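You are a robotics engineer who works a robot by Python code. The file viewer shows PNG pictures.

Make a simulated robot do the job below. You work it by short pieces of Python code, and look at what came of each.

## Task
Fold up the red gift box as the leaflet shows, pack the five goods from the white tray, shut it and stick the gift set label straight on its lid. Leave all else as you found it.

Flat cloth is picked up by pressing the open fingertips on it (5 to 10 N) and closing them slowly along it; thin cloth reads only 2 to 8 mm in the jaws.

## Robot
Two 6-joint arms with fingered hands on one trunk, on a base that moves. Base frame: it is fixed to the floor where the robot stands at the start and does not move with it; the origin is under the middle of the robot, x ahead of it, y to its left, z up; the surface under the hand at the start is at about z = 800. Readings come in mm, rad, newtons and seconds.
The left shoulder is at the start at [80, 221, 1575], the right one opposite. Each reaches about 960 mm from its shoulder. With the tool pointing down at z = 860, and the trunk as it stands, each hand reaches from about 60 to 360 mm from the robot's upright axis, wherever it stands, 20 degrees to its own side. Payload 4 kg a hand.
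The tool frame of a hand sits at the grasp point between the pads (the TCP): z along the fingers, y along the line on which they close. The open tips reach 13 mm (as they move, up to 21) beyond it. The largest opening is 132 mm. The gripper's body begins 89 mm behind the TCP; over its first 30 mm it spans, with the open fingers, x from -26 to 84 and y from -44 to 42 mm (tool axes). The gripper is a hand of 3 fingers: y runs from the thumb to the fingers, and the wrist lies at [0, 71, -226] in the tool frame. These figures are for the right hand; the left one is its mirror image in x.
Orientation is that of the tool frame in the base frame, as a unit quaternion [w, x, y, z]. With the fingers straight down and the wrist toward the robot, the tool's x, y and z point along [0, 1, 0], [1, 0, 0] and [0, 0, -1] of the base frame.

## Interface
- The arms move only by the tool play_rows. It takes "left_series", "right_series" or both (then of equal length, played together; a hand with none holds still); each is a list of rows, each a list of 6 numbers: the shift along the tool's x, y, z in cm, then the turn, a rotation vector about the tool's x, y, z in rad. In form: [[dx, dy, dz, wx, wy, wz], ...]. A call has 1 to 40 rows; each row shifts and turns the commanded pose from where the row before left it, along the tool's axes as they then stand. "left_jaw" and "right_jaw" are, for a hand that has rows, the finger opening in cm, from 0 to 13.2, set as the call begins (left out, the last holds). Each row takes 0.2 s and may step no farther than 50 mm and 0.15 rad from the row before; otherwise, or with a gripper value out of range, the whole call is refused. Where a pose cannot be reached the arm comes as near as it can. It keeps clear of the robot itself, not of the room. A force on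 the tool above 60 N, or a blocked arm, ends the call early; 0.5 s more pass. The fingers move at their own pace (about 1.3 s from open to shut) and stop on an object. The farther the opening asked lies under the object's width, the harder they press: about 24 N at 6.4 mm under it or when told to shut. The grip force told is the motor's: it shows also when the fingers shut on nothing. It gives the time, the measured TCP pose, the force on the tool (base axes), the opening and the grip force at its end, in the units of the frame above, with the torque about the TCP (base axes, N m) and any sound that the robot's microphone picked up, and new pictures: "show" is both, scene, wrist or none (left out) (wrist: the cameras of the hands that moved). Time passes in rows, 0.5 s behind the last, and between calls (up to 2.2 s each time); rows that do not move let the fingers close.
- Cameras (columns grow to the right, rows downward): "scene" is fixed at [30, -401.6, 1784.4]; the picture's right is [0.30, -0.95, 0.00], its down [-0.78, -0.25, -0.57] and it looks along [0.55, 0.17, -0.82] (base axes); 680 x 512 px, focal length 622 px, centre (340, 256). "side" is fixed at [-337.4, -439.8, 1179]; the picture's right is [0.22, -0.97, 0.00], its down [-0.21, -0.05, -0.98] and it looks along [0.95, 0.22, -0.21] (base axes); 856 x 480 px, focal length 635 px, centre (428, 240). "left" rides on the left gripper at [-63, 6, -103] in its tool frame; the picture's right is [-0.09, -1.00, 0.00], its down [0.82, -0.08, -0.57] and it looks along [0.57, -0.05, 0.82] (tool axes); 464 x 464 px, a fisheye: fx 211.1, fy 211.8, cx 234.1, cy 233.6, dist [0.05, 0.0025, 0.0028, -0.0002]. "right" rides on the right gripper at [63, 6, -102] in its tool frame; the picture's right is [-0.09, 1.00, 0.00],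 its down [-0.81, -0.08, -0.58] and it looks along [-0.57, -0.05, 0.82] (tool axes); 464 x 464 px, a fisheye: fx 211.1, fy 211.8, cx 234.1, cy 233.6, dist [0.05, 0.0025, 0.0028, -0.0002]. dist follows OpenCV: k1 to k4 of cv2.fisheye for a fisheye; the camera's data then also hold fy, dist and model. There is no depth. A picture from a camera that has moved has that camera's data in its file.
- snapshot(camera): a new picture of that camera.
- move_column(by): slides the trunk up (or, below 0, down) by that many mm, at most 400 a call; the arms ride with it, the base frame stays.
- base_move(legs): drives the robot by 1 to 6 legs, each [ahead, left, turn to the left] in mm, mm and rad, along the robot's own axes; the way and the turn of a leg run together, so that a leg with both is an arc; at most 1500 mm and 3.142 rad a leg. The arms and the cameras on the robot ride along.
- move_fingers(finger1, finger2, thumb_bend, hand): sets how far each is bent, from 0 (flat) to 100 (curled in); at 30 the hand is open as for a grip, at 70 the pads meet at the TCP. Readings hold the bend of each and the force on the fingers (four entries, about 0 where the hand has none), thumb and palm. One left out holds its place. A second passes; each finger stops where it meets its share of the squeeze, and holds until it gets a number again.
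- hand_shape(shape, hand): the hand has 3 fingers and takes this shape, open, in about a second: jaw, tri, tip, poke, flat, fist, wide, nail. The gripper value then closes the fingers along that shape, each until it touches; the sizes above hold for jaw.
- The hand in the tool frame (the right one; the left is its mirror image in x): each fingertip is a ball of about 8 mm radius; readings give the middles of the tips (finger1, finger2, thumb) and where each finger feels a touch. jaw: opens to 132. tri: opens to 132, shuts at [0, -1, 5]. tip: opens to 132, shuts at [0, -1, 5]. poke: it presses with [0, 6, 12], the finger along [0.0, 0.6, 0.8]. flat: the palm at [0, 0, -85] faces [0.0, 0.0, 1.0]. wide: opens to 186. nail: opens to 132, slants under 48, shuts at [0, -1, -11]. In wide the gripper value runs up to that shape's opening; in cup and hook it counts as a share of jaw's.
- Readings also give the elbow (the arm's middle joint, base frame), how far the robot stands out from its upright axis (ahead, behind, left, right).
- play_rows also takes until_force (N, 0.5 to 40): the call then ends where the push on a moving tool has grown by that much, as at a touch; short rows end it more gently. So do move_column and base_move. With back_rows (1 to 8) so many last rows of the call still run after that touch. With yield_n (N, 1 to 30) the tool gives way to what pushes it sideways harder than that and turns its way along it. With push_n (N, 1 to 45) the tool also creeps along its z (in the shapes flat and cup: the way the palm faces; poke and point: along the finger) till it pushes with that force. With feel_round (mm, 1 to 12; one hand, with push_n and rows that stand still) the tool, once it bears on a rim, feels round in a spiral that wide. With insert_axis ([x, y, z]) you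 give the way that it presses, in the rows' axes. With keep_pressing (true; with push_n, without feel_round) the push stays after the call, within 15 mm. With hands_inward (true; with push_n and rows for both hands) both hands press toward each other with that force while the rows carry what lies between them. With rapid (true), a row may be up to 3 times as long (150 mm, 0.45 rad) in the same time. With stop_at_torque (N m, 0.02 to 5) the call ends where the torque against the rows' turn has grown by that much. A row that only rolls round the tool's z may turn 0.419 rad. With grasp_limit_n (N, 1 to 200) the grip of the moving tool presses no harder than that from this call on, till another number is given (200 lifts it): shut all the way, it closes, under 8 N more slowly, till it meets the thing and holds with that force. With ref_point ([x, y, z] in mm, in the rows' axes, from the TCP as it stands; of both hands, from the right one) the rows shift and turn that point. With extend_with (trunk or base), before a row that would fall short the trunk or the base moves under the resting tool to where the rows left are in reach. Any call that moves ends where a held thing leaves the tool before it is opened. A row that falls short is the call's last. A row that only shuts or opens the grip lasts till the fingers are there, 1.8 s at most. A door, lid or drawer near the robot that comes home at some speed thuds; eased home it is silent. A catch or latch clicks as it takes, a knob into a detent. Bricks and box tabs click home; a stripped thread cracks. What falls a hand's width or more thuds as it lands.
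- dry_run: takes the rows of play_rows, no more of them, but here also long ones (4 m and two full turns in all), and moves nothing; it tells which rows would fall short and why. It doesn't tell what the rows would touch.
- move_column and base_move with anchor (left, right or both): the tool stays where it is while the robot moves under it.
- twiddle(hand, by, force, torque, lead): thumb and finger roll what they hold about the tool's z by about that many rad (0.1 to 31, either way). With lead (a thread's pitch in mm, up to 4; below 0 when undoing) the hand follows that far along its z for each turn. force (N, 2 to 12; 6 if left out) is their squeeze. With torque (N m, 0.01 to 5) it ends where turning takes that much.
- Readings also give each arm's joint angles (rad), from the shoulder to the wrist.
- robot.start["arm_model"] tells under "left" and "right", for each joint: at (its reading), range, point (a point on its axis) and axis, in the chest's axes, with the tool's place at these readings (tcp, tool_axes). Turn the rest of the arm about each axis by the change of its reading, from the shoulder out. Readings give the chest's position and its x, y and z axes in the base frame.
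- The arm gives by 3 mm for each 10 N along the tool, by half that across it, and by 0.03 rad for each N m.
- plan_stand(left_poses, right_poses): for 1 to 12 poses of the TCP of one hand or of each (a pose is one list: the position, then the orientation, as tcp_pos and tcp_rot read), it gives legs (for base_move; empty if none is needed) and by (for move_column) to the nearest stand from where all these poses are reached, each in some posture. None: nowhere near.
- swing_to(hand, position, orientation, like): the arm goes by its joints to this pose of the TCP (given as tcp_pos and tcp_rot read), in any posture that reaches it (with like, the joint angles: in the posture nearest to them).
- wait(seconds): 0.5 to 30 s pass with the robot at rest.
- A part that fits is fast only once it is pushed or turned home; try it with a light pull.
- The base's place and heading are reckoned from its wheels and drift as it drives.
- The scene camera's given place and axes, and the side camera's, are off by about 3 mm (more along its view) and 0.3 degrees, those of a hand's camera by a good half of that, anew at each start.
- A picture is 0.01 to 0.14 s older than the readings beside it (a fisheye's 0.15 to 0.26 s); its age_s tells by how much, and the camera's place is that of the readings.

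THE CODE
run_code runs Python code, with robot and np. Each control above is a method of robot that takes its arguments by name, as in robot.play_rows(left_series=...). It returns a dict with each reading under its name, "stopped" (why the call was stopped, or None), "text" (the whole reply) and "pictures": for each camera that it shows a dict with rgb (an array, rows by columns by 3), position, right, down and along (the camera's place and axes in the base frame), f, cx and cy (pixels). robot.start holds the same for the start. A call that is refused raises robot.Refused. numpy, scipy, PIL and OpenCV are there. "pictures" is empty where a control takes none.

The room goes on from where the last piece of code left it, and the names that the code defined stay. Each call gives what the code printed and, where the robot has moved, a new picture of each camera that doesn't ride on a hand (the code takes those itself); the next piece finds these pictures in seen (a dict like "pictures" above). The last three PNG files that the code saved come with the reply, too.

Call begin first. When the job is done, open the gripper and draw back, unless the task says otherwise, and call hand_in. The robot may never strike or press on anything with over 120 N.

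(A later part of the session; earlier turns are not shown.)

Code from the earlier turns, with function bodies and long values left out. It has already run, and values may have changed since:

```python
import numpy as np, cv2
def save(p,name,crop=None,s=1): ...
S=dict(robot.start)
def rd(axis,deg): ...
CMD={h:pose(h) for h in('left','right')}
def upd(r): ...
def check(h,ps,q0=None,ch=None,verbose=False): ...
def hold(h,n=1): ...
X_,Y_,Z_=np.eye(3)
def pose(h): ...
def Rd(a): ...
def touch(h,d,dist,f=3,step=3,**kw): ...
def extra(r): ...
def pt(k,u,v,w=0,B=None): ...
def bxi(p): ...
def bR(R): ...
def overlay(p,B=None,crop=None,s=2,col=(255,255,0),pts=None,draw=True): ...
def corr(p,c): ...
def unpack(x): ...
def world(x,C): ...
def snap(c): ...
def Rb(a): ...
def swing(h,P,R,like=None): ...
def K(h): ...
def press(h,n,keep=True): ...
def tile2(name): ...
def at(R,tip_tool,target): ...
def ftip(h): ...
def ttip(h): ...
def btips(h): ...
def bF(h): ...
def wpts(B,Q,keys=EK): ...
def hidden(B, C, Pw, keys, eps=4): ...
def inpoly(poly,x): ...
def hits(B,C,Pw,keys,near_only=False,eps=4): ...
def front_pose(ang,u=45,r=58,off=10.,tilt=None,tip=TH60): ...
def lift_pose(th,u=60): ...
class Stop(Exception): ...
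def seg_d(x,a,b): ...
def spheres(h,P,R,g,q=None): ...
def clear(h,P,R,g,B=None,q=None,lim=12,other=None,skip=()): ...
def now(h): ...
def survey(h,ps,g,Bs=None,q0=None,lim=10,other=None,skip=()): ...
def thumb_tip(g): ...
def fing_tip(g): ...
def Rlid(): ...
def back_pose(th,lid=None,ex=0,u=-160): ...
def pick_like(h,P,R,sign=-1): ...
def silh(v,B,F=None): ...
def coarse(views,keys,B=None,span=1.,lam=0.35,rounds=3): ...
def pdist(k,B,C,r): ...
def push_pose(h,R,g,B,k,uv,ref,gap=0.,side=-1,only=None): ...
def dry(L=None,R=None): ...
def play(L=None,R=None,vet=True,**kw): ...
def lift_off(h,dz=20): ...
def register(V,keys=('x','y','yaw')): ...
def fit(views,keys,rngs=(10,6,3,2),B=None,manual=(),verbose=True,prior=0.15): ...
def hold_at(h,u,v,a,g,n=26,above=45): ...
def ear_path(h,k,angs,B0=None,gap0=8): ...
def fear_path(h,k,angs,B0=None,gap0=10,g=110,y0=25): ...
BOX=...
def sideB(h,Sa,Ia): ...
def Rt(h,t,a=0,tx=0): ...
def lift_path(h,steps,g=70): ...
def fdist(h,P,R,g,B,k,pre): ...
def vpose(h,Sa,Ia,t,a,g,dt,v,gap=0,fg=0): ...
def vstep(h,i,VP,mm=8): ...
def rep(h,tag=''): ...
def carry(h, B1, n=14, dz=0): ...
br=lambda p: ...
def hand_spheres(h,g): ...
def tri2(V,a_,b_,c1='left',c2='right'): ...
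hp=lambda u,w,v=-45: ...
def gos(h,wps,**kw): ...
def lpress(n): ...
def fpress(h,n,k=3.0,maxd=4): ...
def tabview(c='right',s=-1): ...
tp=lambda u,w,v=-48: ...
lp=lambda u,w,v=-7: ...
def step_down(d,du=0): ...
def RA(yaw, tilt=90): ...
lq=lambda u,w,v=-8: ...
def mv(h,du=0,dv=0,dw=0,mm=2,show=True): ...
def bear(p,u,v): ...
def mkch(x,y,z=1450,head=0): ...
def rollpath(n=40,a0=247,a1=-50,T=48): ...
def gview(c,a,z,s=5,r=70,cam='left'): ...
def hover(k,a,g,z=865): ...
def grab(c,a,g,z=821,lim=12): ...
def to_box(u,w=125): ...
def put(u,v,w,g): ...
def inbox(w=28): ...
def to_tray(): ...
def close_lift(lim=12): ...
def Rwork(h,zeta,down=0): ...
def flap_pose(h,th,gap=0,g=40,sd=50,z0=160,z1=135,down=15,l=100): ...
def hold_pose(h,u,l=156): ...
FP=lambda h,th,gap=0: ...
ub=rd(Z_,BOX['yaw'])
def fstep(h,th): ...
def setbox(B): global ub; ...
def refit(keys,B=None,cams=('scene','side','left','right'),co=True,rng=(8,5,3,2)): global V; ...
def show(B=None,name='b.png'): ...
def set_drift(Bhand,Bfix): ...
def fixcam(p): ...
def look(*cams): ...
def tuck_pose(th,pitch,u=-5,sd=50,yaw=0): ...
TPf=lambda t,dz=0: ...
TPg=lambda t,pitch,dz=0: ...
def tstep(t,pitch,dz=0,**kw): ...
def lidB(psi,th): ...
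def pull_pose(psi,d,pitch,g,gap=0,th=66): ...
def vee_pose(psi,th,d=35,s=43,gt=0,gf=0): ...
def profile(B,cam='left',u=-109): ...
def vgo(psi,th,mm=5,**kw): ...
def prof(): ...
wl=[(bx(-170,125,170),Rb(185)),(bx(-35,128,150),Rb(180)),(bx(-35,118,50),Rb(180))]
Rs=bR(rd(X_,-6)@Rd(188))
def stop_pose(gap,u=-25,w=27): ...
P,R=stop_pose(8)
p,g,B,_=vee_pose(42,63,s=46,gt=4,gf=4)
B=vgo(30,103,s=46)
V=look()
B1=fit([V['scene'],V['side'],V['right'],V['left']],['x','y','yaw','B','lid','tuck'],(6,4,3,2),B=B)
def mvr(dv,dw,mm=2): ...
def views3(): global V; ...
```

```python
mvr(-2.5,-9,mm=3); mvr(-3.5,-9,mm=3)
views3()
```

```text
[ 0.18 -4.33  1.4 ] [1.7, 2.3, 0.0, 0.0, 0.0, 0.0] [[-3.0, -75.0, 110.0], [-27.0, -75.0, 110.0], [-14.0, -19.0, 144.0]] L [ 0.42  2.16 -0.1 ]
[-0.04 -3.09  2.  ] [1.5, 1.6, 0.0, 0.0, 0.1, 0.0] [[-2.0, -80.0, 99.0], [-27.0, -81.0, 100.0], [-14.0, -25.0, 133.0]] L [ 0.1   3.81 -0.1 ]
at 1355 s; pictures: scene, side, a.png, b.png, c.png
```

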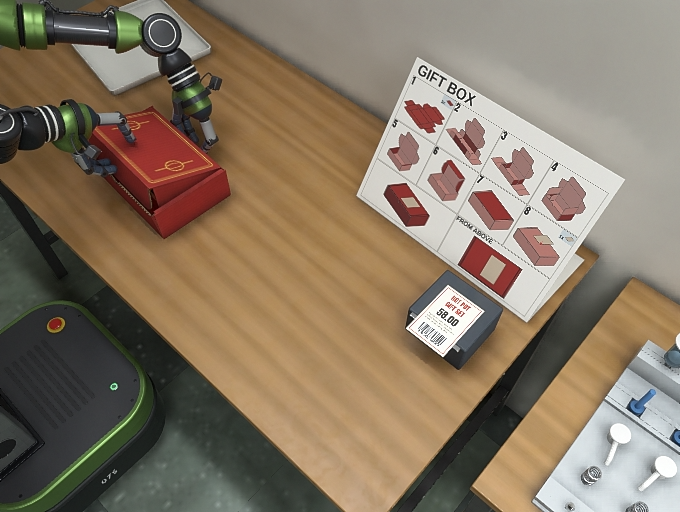

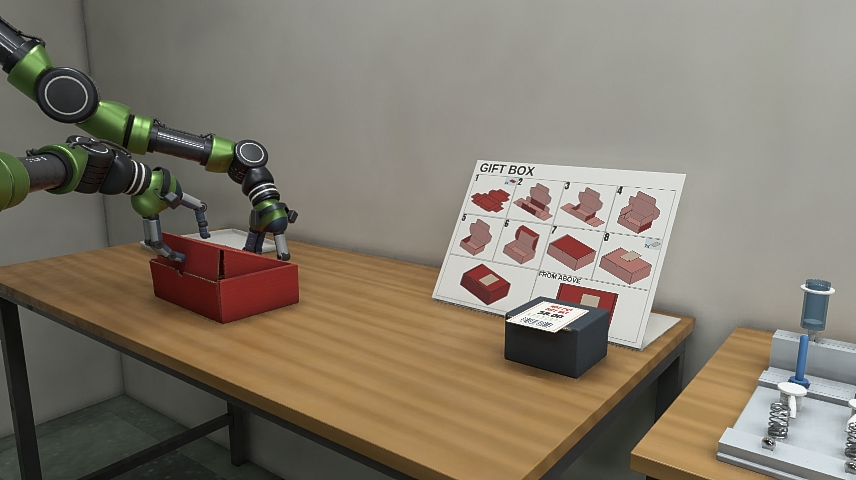

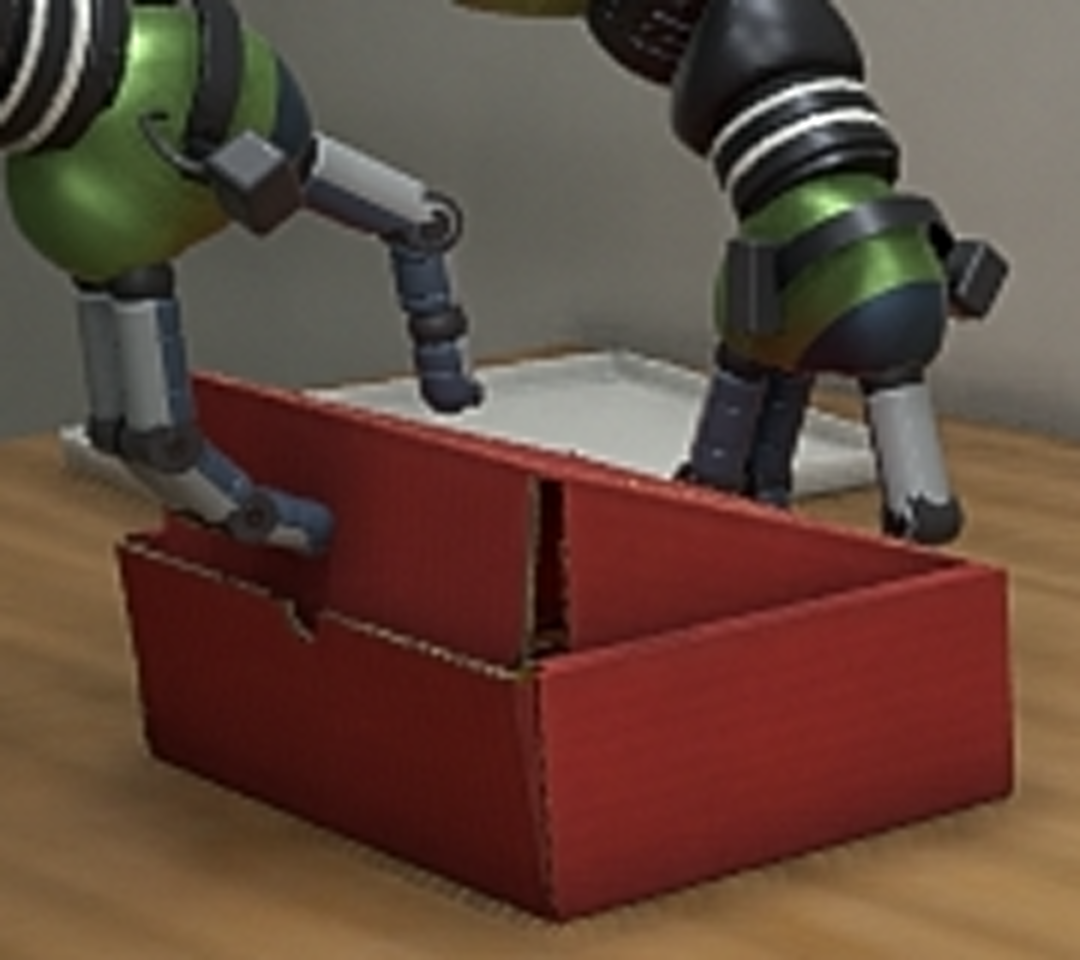

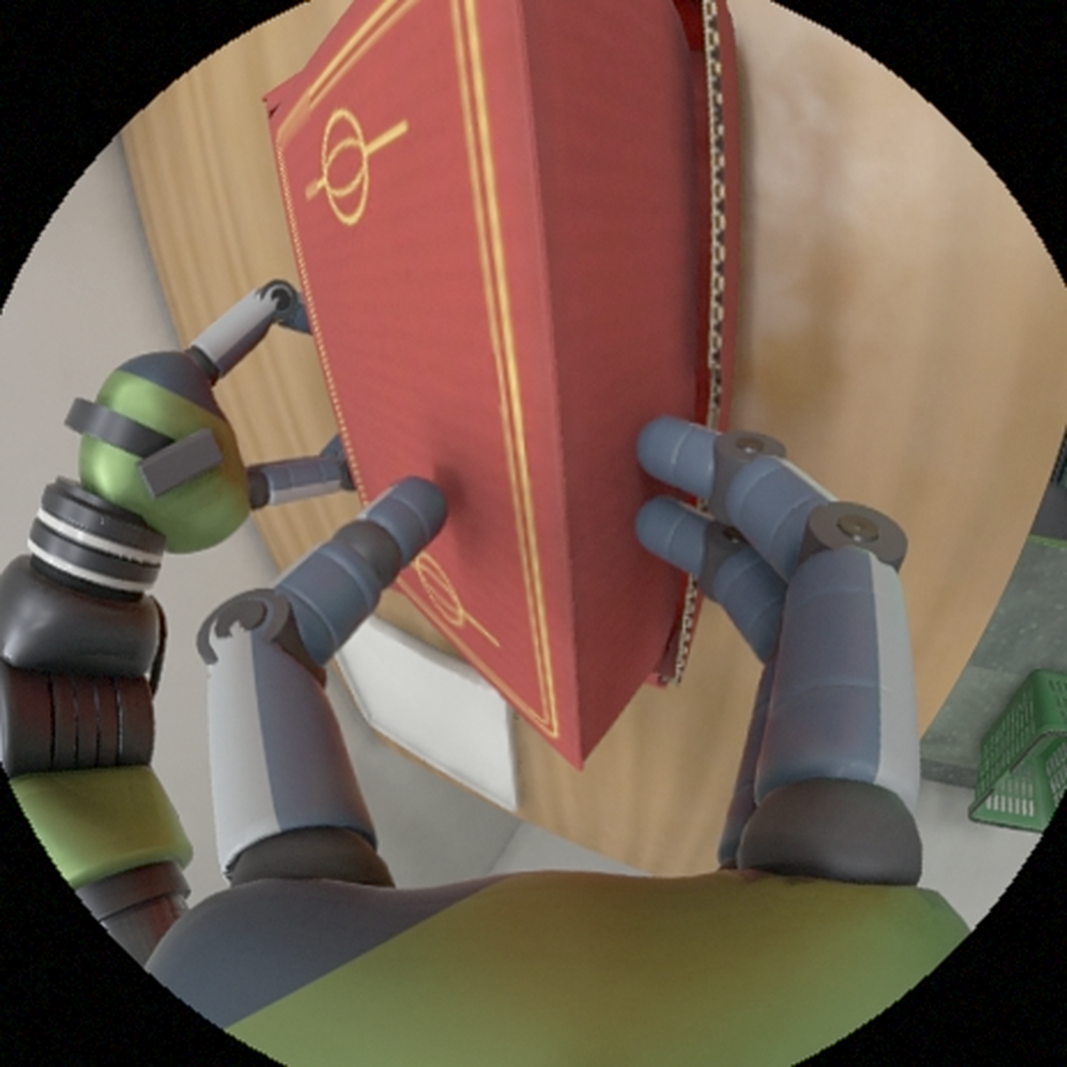

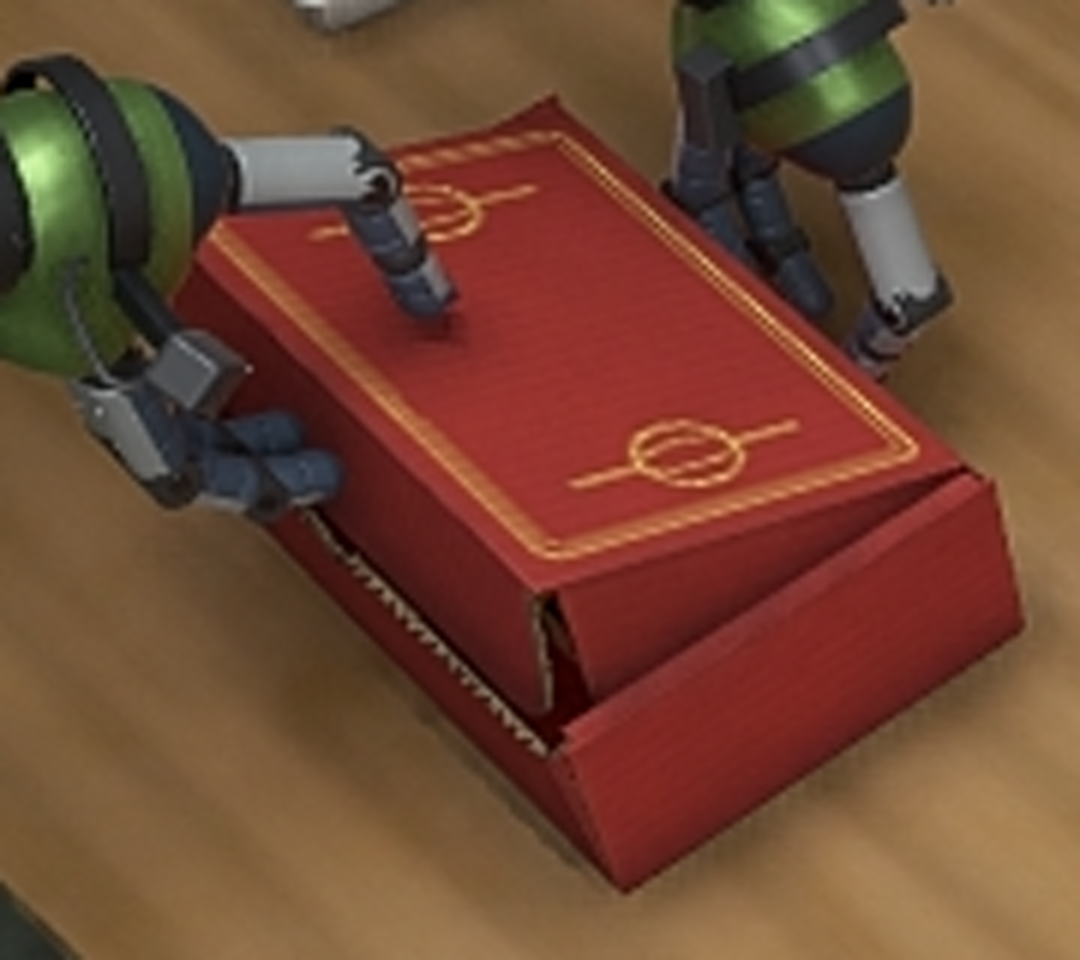

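```python
mvr(-12,1,mm=4); mvr(-14,-3,mm=4)
for i in range(4): 
    mvr(-1,-9,mm=3)
    if bF('right')[2]>8: break
views3()
```

```text
[-0.44 -0.24  0.4 ] [0.0, 0.1, 0.1, 0.0, 0.0, 0.0] [[-2.0, -91.0, 101.0], [-27.0, -93.0, 101.0], [-14.0, -35.0, 134.0]] L [-0.78  2.08  0.6 ]
[-0.61  2.4   2.5 ] [0.0, 0.0, 0.1, 0.0, 2.3, 0.0] [[-3.0, -103.0, 97.0], [-27.0, -104.0, 98.0], [-15.0, -44.0, 133.0]] L [-0.01  0.22  0.4 ]
[-0.63  0.11  2.4 ] [0.0, 0.0, 0.0, 0.1, 2.2, 0.1] [[-3.0, -105.0, 90.0], [-27.0, -106.0, 90.0], [-15.0, -49.0, 124.0]] L [0.52 0.51 0.1 ]
[ 0.16 -0.71  1.4 ] [0.0, 0.1, 0.1, 0.0, 2.1, 0.0] [[-2.0, -107.0, 80.0], [-26.0, -108.0, 81.0], [-14.0, -50.0, 116.0]] L [ 0.59  1.   -0.1 ]
[-0.26 -0.14  1.2 ] [0.0, 0.0, 0.1, 0.0, 1.9, 0.0] [[-2.0, -108.0, 71.0], [-26.0, -109.0, 72.0], [-14.0, -51.0, 106.0]] L [ 0.43  0.46 -0.3 ]
[ 0.43 -1.02  1.1 ] [0.0, 0.0, 0.1, 0.0, 1.6, 0.0] [[-2.0, -108.0, 62.0], [-26.0, -109.0, 63.0], [-15.0, -51.0, 95.0]] L [-0.08  1.21  0.9 ]
at 1363 s; pictures: scene, side, a.png, b.png, c.png
```

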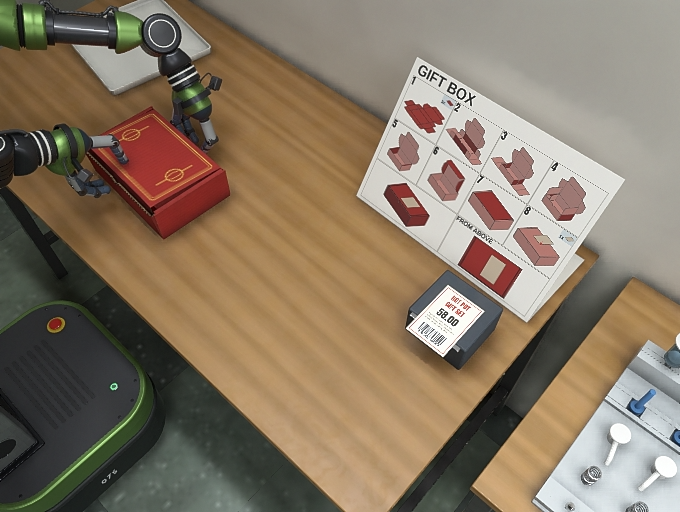

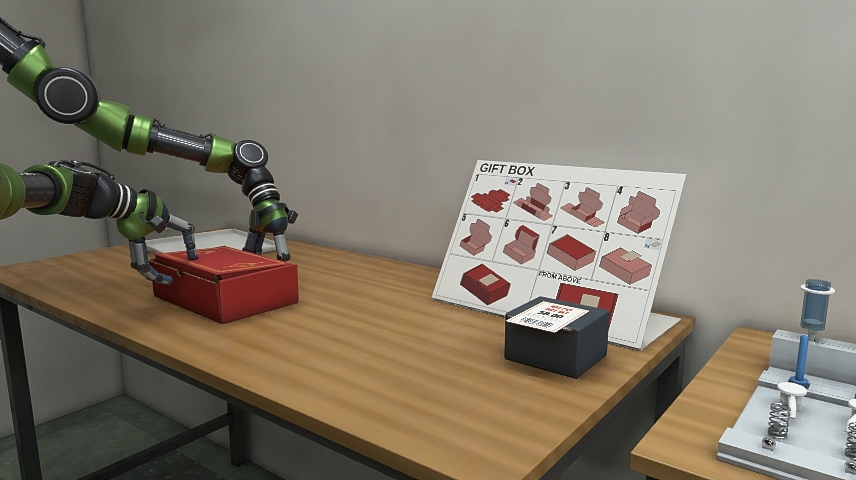

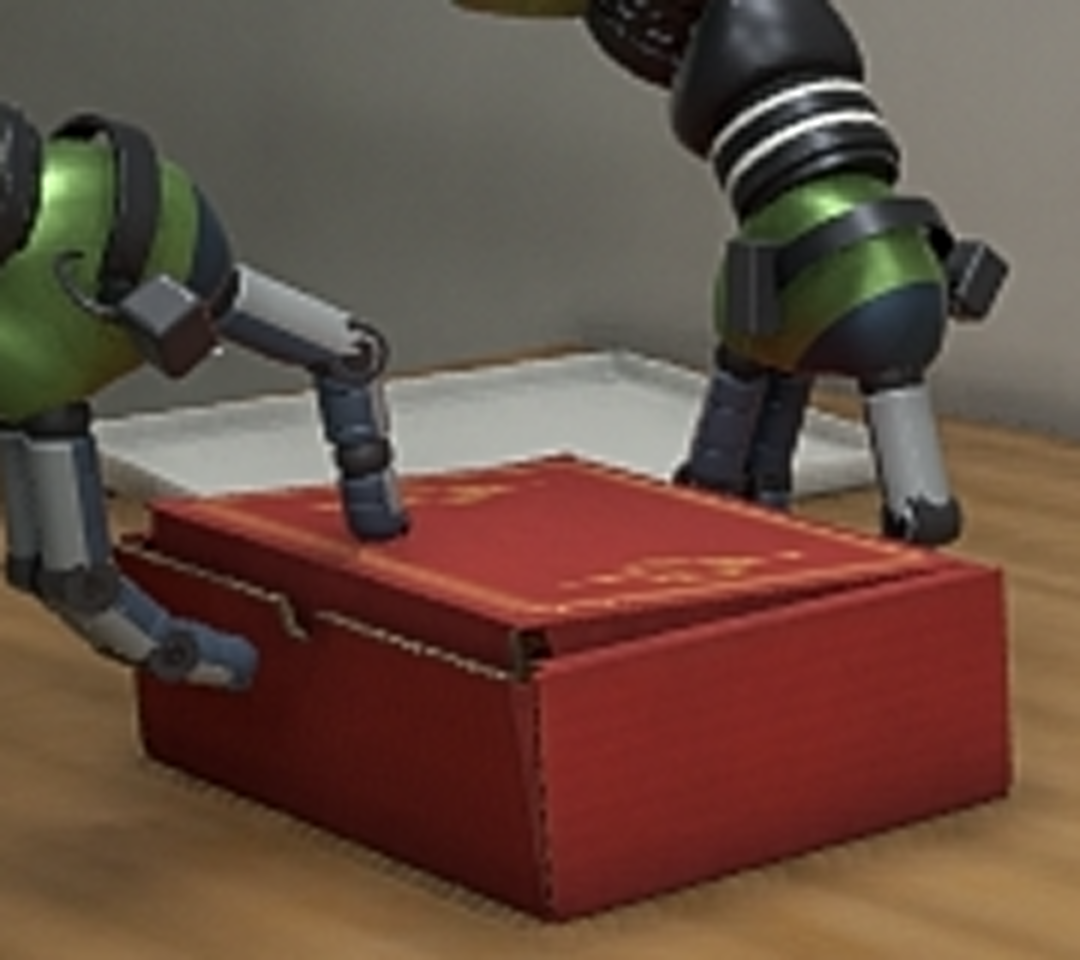

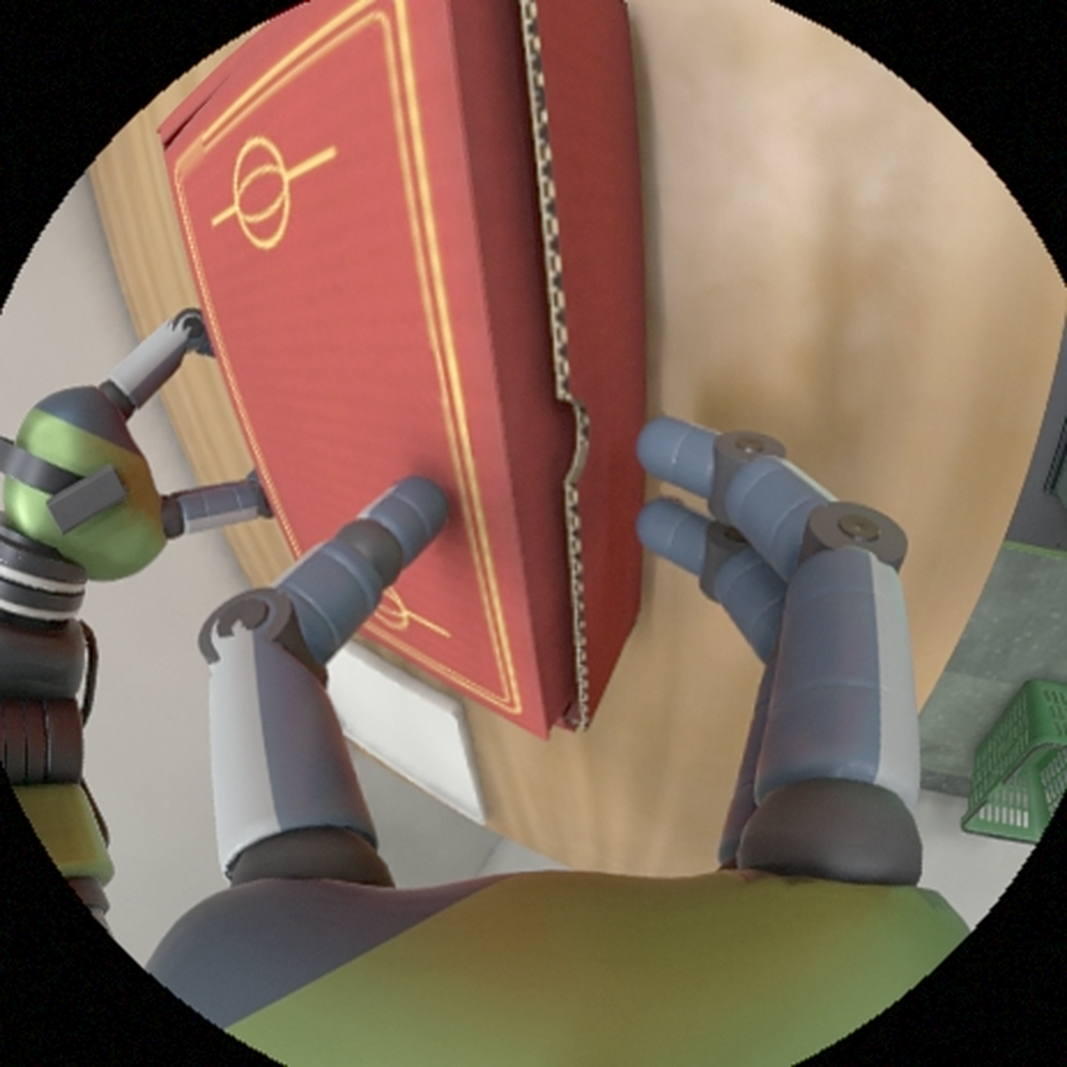

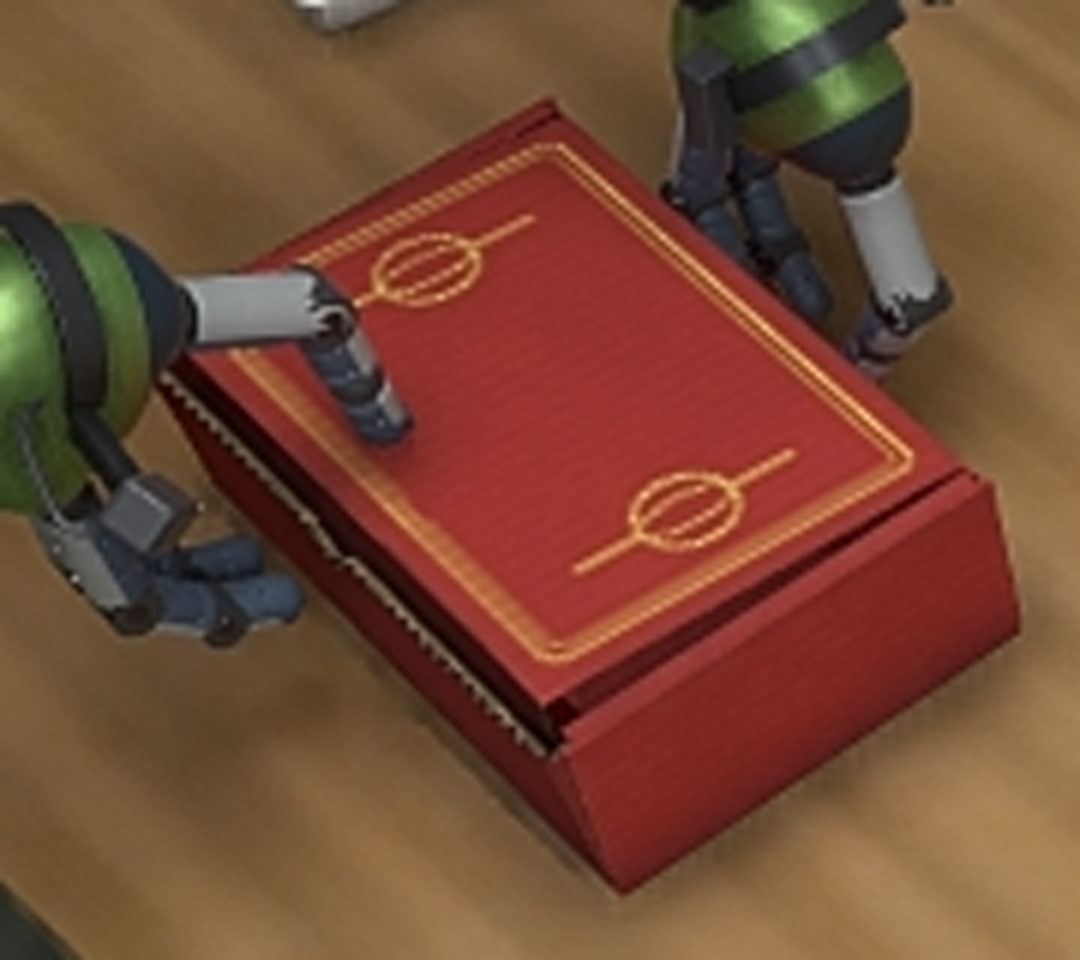

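```python
for i in range(7): 
    mvr(0,-3,mm=2)
    if S['right_finger forces'][4]>5: break
r=upd(robot.wait(seconds=10)); print(extra(r),bF('right'))
V0=look('side','scene')
mvr(-3,8,mm=2); mvr(-10,25,mm=8)
r=upd(robot.wait(seconds=3)); print(extra(r))
views3()
save(np.hstack([overlay(V0['side'],BOX,crop=(135,225,305,330),s=5,draw=False),overlay(V['side'],BOX,crop=(135,225,305,330),s=5,draw=False)]),'a.png')
```

```text
[0.04 0.14 1.1 ] [0.0, 0.1, 0.1, 0.0, 1.5, 0.0] [[-3.0, -108.0, 59.0], [-27.0, -109.0, 60.0], [-15.0, -51.0, 94.0]] L [-0.1   0.18  0.4 ]
[0.04 0.14 1.4 ] [0.1, 0.0, 0.0, 0.0, 1.3, 0.1] [[-3.0, -107.0, 56.0], [-27.0, -108.0, 57.0], [-15.0, -51.0, 89.0]] L [-0.56  0.61  0.7 ]
[-0.91  0.42  1.5 ] [0.0, 0.0, 0.1, 0.0, 0.8, 0.0] [[-2.0, -108.0, 53.0], [-27.0, -109.0, 54.0], [-15.0, -51.0, 87.0]] L [0.77 1.1  0.4 ]
[-0.01  0.22  1.7 ] [0.1, 0.0, 0.1, 0.1, 1.2, 0.0] [[-2.0, -108.0, 50.0], [-26.0, -109.0, 51.0], [-14.0, -51.0, 84.0]] L [0.57 0.42 0.2 ]
[ 0.07 -0.76  3.8 ] [0.1, 0.0, 0.1, 0.0, 3.2, 0.1] [[-2.0, -109.0, 49.0], [-26.0, -110.0, 49.0], [-15.0, -52.0, 82.0]] L [0.47 0.82 0.1 ]
[ 0.51 -2.    7.5 ] [0.1, 0.0, 0.0, 0.1, 7.2, 0.1] [[-3.0, -107.0, 46.0], [-27.0, -108.0, 46.0], [-15.0, -50.0, 82.0]] L [-0.84  1.14 -0.1 ]
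[] [ 0.92 -0.87  9.1 ]
[ 0.   0.  -1.5] [0.0, 0.0, 0.0, 0.0, 0.0, 0.1] [[-4.0, -112.0, 52.0], [-28.0, -113.0, 53.0], [-16.0, -55.0, 85.0]] L [-0.62 -0.11  0.2 ]
[-0.09 -0.05 -0.2 ] [0.0, 0.1, 0.0, 0.0, 0.1, 0.0] [[-3.0, -122.0, 75.0], [-27.0, -123.0, 76.0], [-15.0, -66.0, 109.0]] L [ 0.33  0.86 -0.6 ]
[]
at 1384 s; pictures: scene, side, b.png, c.png, a.png
```

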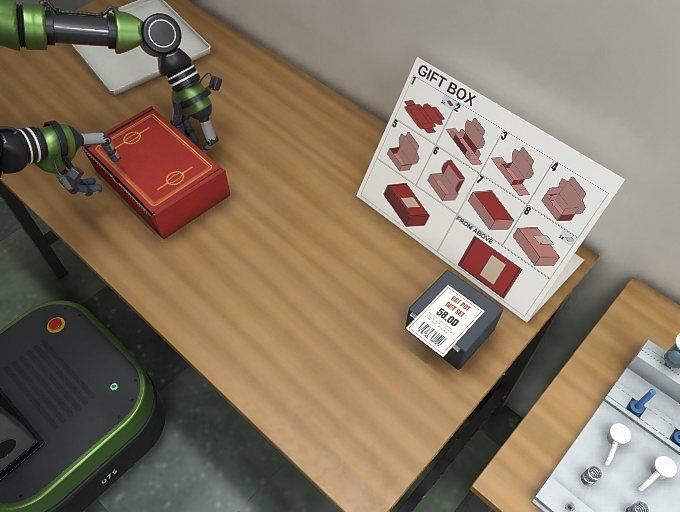

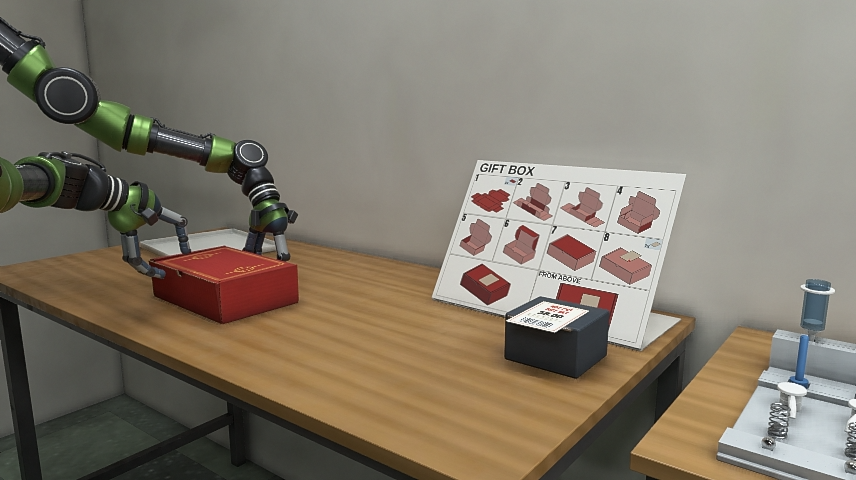

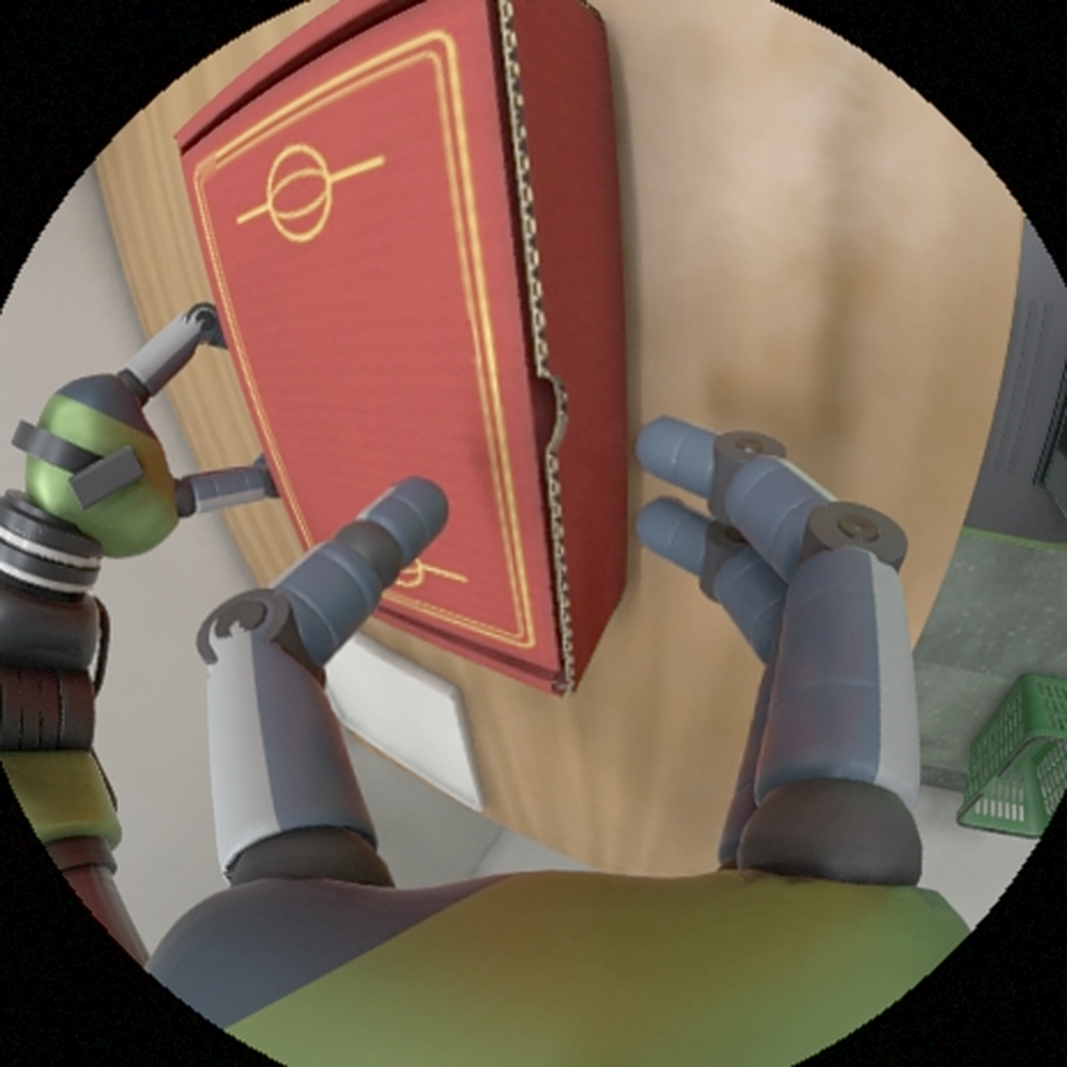

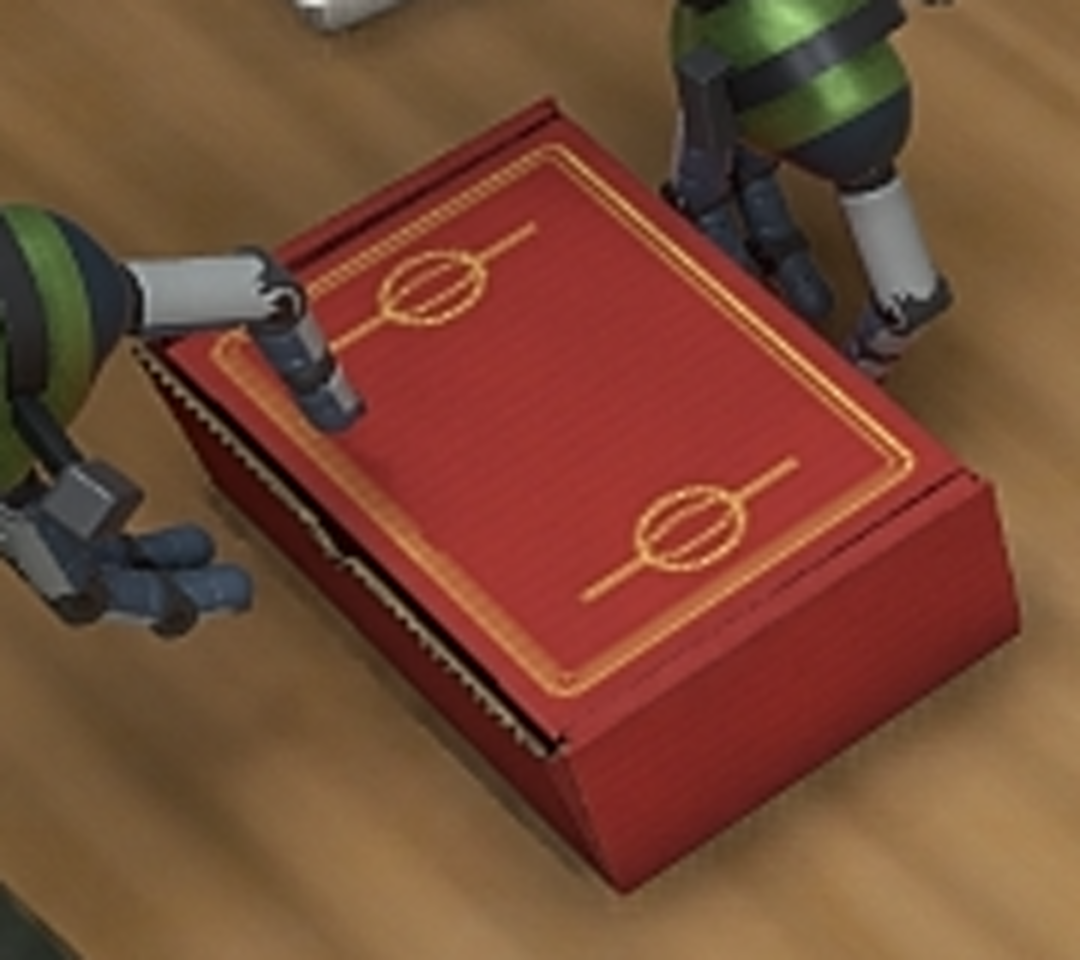

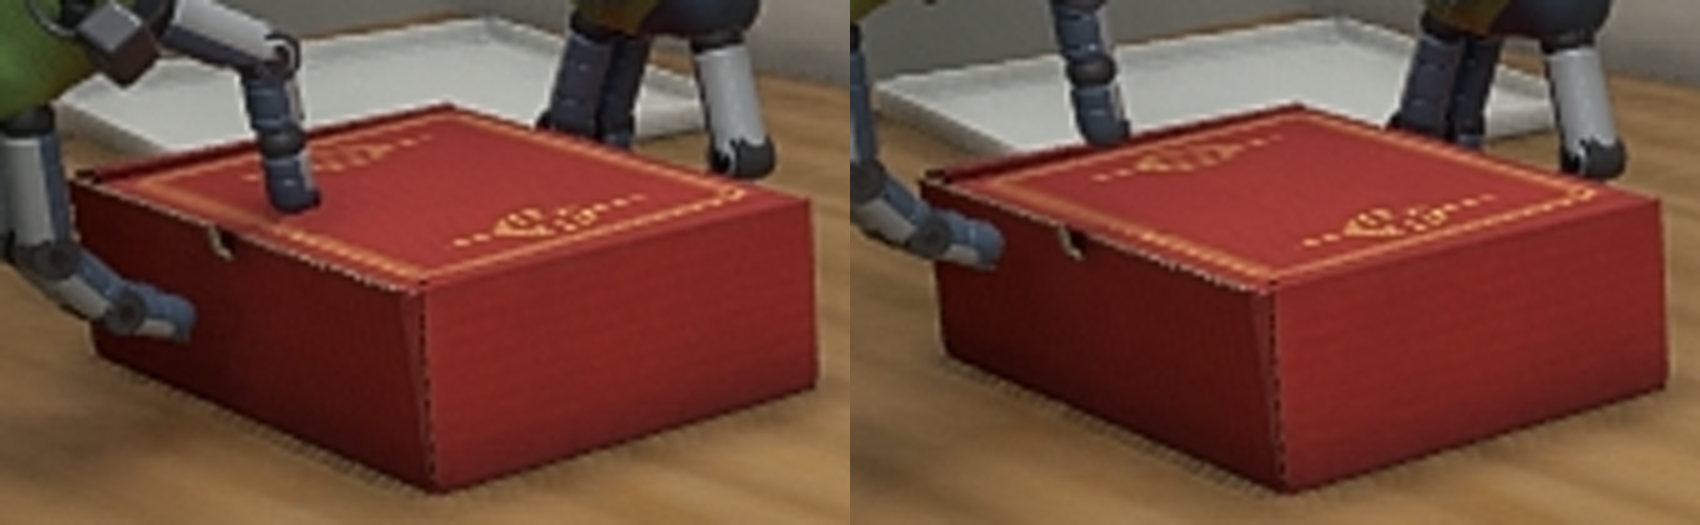

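```python
setbox({**BOX,'B':90,'lid':91,'tuck':88})
setbox(refit(['x','y','yaw','F'],co=False,rng=(5,3,2)))
R=bR(rd(X_,48)@Rd(-90)); g=50
def fwall(gap,u=-25): return push_pose('right',R,g,BOX,'F',(u,-81-60),fing_tip(g),gap,side=-1,only=('fa','fb'))
p=fwall(8); print(bxi(p[0]),clear('right',*fwall(-7),g,lim=12),check('right',[p]))
gos('right',[(p[0]+[0,0,15],R),p],mm=8)
for i in range(8):
    mvr(2.5,0)
    if sum(S['right_finger forces'][:2])>6: break
r=upd(robot.wait(seconds=25)); print(extra(r),bF('right'),S['right_finger forces'])
V0=look('side','scene'); t=fit(list(V0.values()),['x','y','F'],(5,3,2),B={**BOX,'F':89})
mvr(-6,0);mvr(-14,5,mm=5)
views3(); t=fit([V['side'],V['scene'],V['right']],['x','y','F'],(5,3,2),B={**BOX,'F':87})
save(np.hstack([overlay(V0['side'],BOX,crop=(135,225,305,330),s=5,draw=False),overlay(V['side'],BOX,crop=(135,225,305,330),s=5,draw=False)]),'a.png')
save(np.hstack([overlay(V0['scene'],BOX,crop=(70,100,240,250),s=5,draw=False),overlay(V['scene'],BOX,crop=(70,100,240,250),s=5,draw=False)]),'c.png')
```

```text
fit {'x': (-507.8, 0.2), 'y': (594.3, 0.2), 'yaw': (-3.6, 0.1), 'F': (84.7, 0.6)} n [239, 242, 66, 137]
[-25.  -85.6  87.5] {'fa2-F': 6.4, 'fa3-F': -7.0, 'fb2-F': 6.4, 'fb3-F': -7.0, 'fa3-lid': 7.1, 'fb3-lid': 7.1, 'fa3-tuck': 0.3, 'fb3-tuck': 0.3} {'err': np.float64(0.0), 'margin': np.float64(0.59), 'jump': np.float64(0.53), 'q': array([-0.95, -0.56,  0.  ,  1.83, -1.71, -1.02, -1.24])}
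[-0.72  0.3   0.  ] [0.0, 0.0, 0.0, 0.1, 0.1, 0.0] [[-14.0, -100.0, 58.0], [-39.0, -101.0, 59.0], [-26.0, -57.0, 108.0]] L [-0.08 -0.49 -0.7 ]
[ 0.55 -0.62 -0.4 ] [0.0, 0.0, 0.0, 0.0, 0.1, 0.0] [[-14.0, -98.0, 58.0], [-38.0, -99.0, 58.0], [-26.0, -55.0, 107.0]] L [0.85 0.1  0.4 ]
[-0.27  0.08 -0.2 ] [0.1, 0.0, 0.0, 0.0, 0.0, 0.0] [[-12.0, -97.0, 59.0], [-36.0, -98.0, 60.0], [-24.0, -53.0, 109.0]] L [0.18 0.09 0.5 ]
[-0.05 -2.06 -0.2 ] [1.3, 0.5, 0.0, 0.0, 0.0, 0.0] [[-12.0, -95.0, 58.0], [-36.0, -95.0, 59.0], [-24.0, -51.0, 107.0]] L [ 0.25  0.81 -0.3 ]
[ 0.23 -2.59  0.1 ] [1.3, 1.2, 0.0, 0.0, 0.0, 0.0] [[-14.0, -92.0, 58.0], [-37.0, -91.0, 58.0], [-25.0, -47.0, 108.0]] L [-0.84  2.04 -1.6 ]
[ 0.14 -2.86 -0.7 ] [2.0, 1.0, 0.0, 0.0, 0.0, 0.0] [[-12.0, -88.0, 58.0], [-35.0, -89.0, 57.0], [-23.0, -45.0, 107.0]] L [-0.51  1.2  -0.3 ]
[ 0.15 -5.9   1.6 ] [1.6, 4.0, 0.0, 0.0, 0.1, 0.0] [[-12.0, -89.0, 59.0], [-36.0, -89.0, 59.0], [-24.0, -45.0, 108.0]] L [-0.63  2.49 -0.4 ]
[-0.17 -7.88  1.4 ] [5.0, 2.5, 0.1, 0.1, 0.1, 0.0] [[-12.0, -87.0, 58.0], [-36.0, -87.0, 59.0], [-24.0, -42.0, 108.0]] L [ 0.21  5.42 -0.9 ]
[] [ 0.03 -8.9   0.7 ] [4.4, 4.4, 0.0, 0.0, 0.0, 0.0]
fit {'x': (-507.7, 0.4), 'y': (598.7, 0.3), 'F': (85.2, 1.5)} n [229, 221]
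[-0.16 -0.76  0.  ] [0.8, 0.9, 0.0, 0.0, 0.0, 0.0] [[-13.0, -89.0, 61.0], [-37.0, -89.0, 60.0], [-25.0, -47.0, 108.0]] L [0.08 3.09 0.1 ]
[-0.02  0.89  0.2 ] [0.1, 0.0, 0.0, 0.1, 0.0, 0.0] [[-12.0, -103.0, 64.0], [-37.0, -104.0, 64.0], [-25.0, -60.0, 113.0]] L [-1.56  2.12  1.  ]
fit {'x': (-508.0, 0.3), 'y': (594.9, 0.3), 'F': (85.5, 0.7)} n [236, 206, 141]
at 1419 s; pictures: scene, side, b.png, a.png, c.png
```

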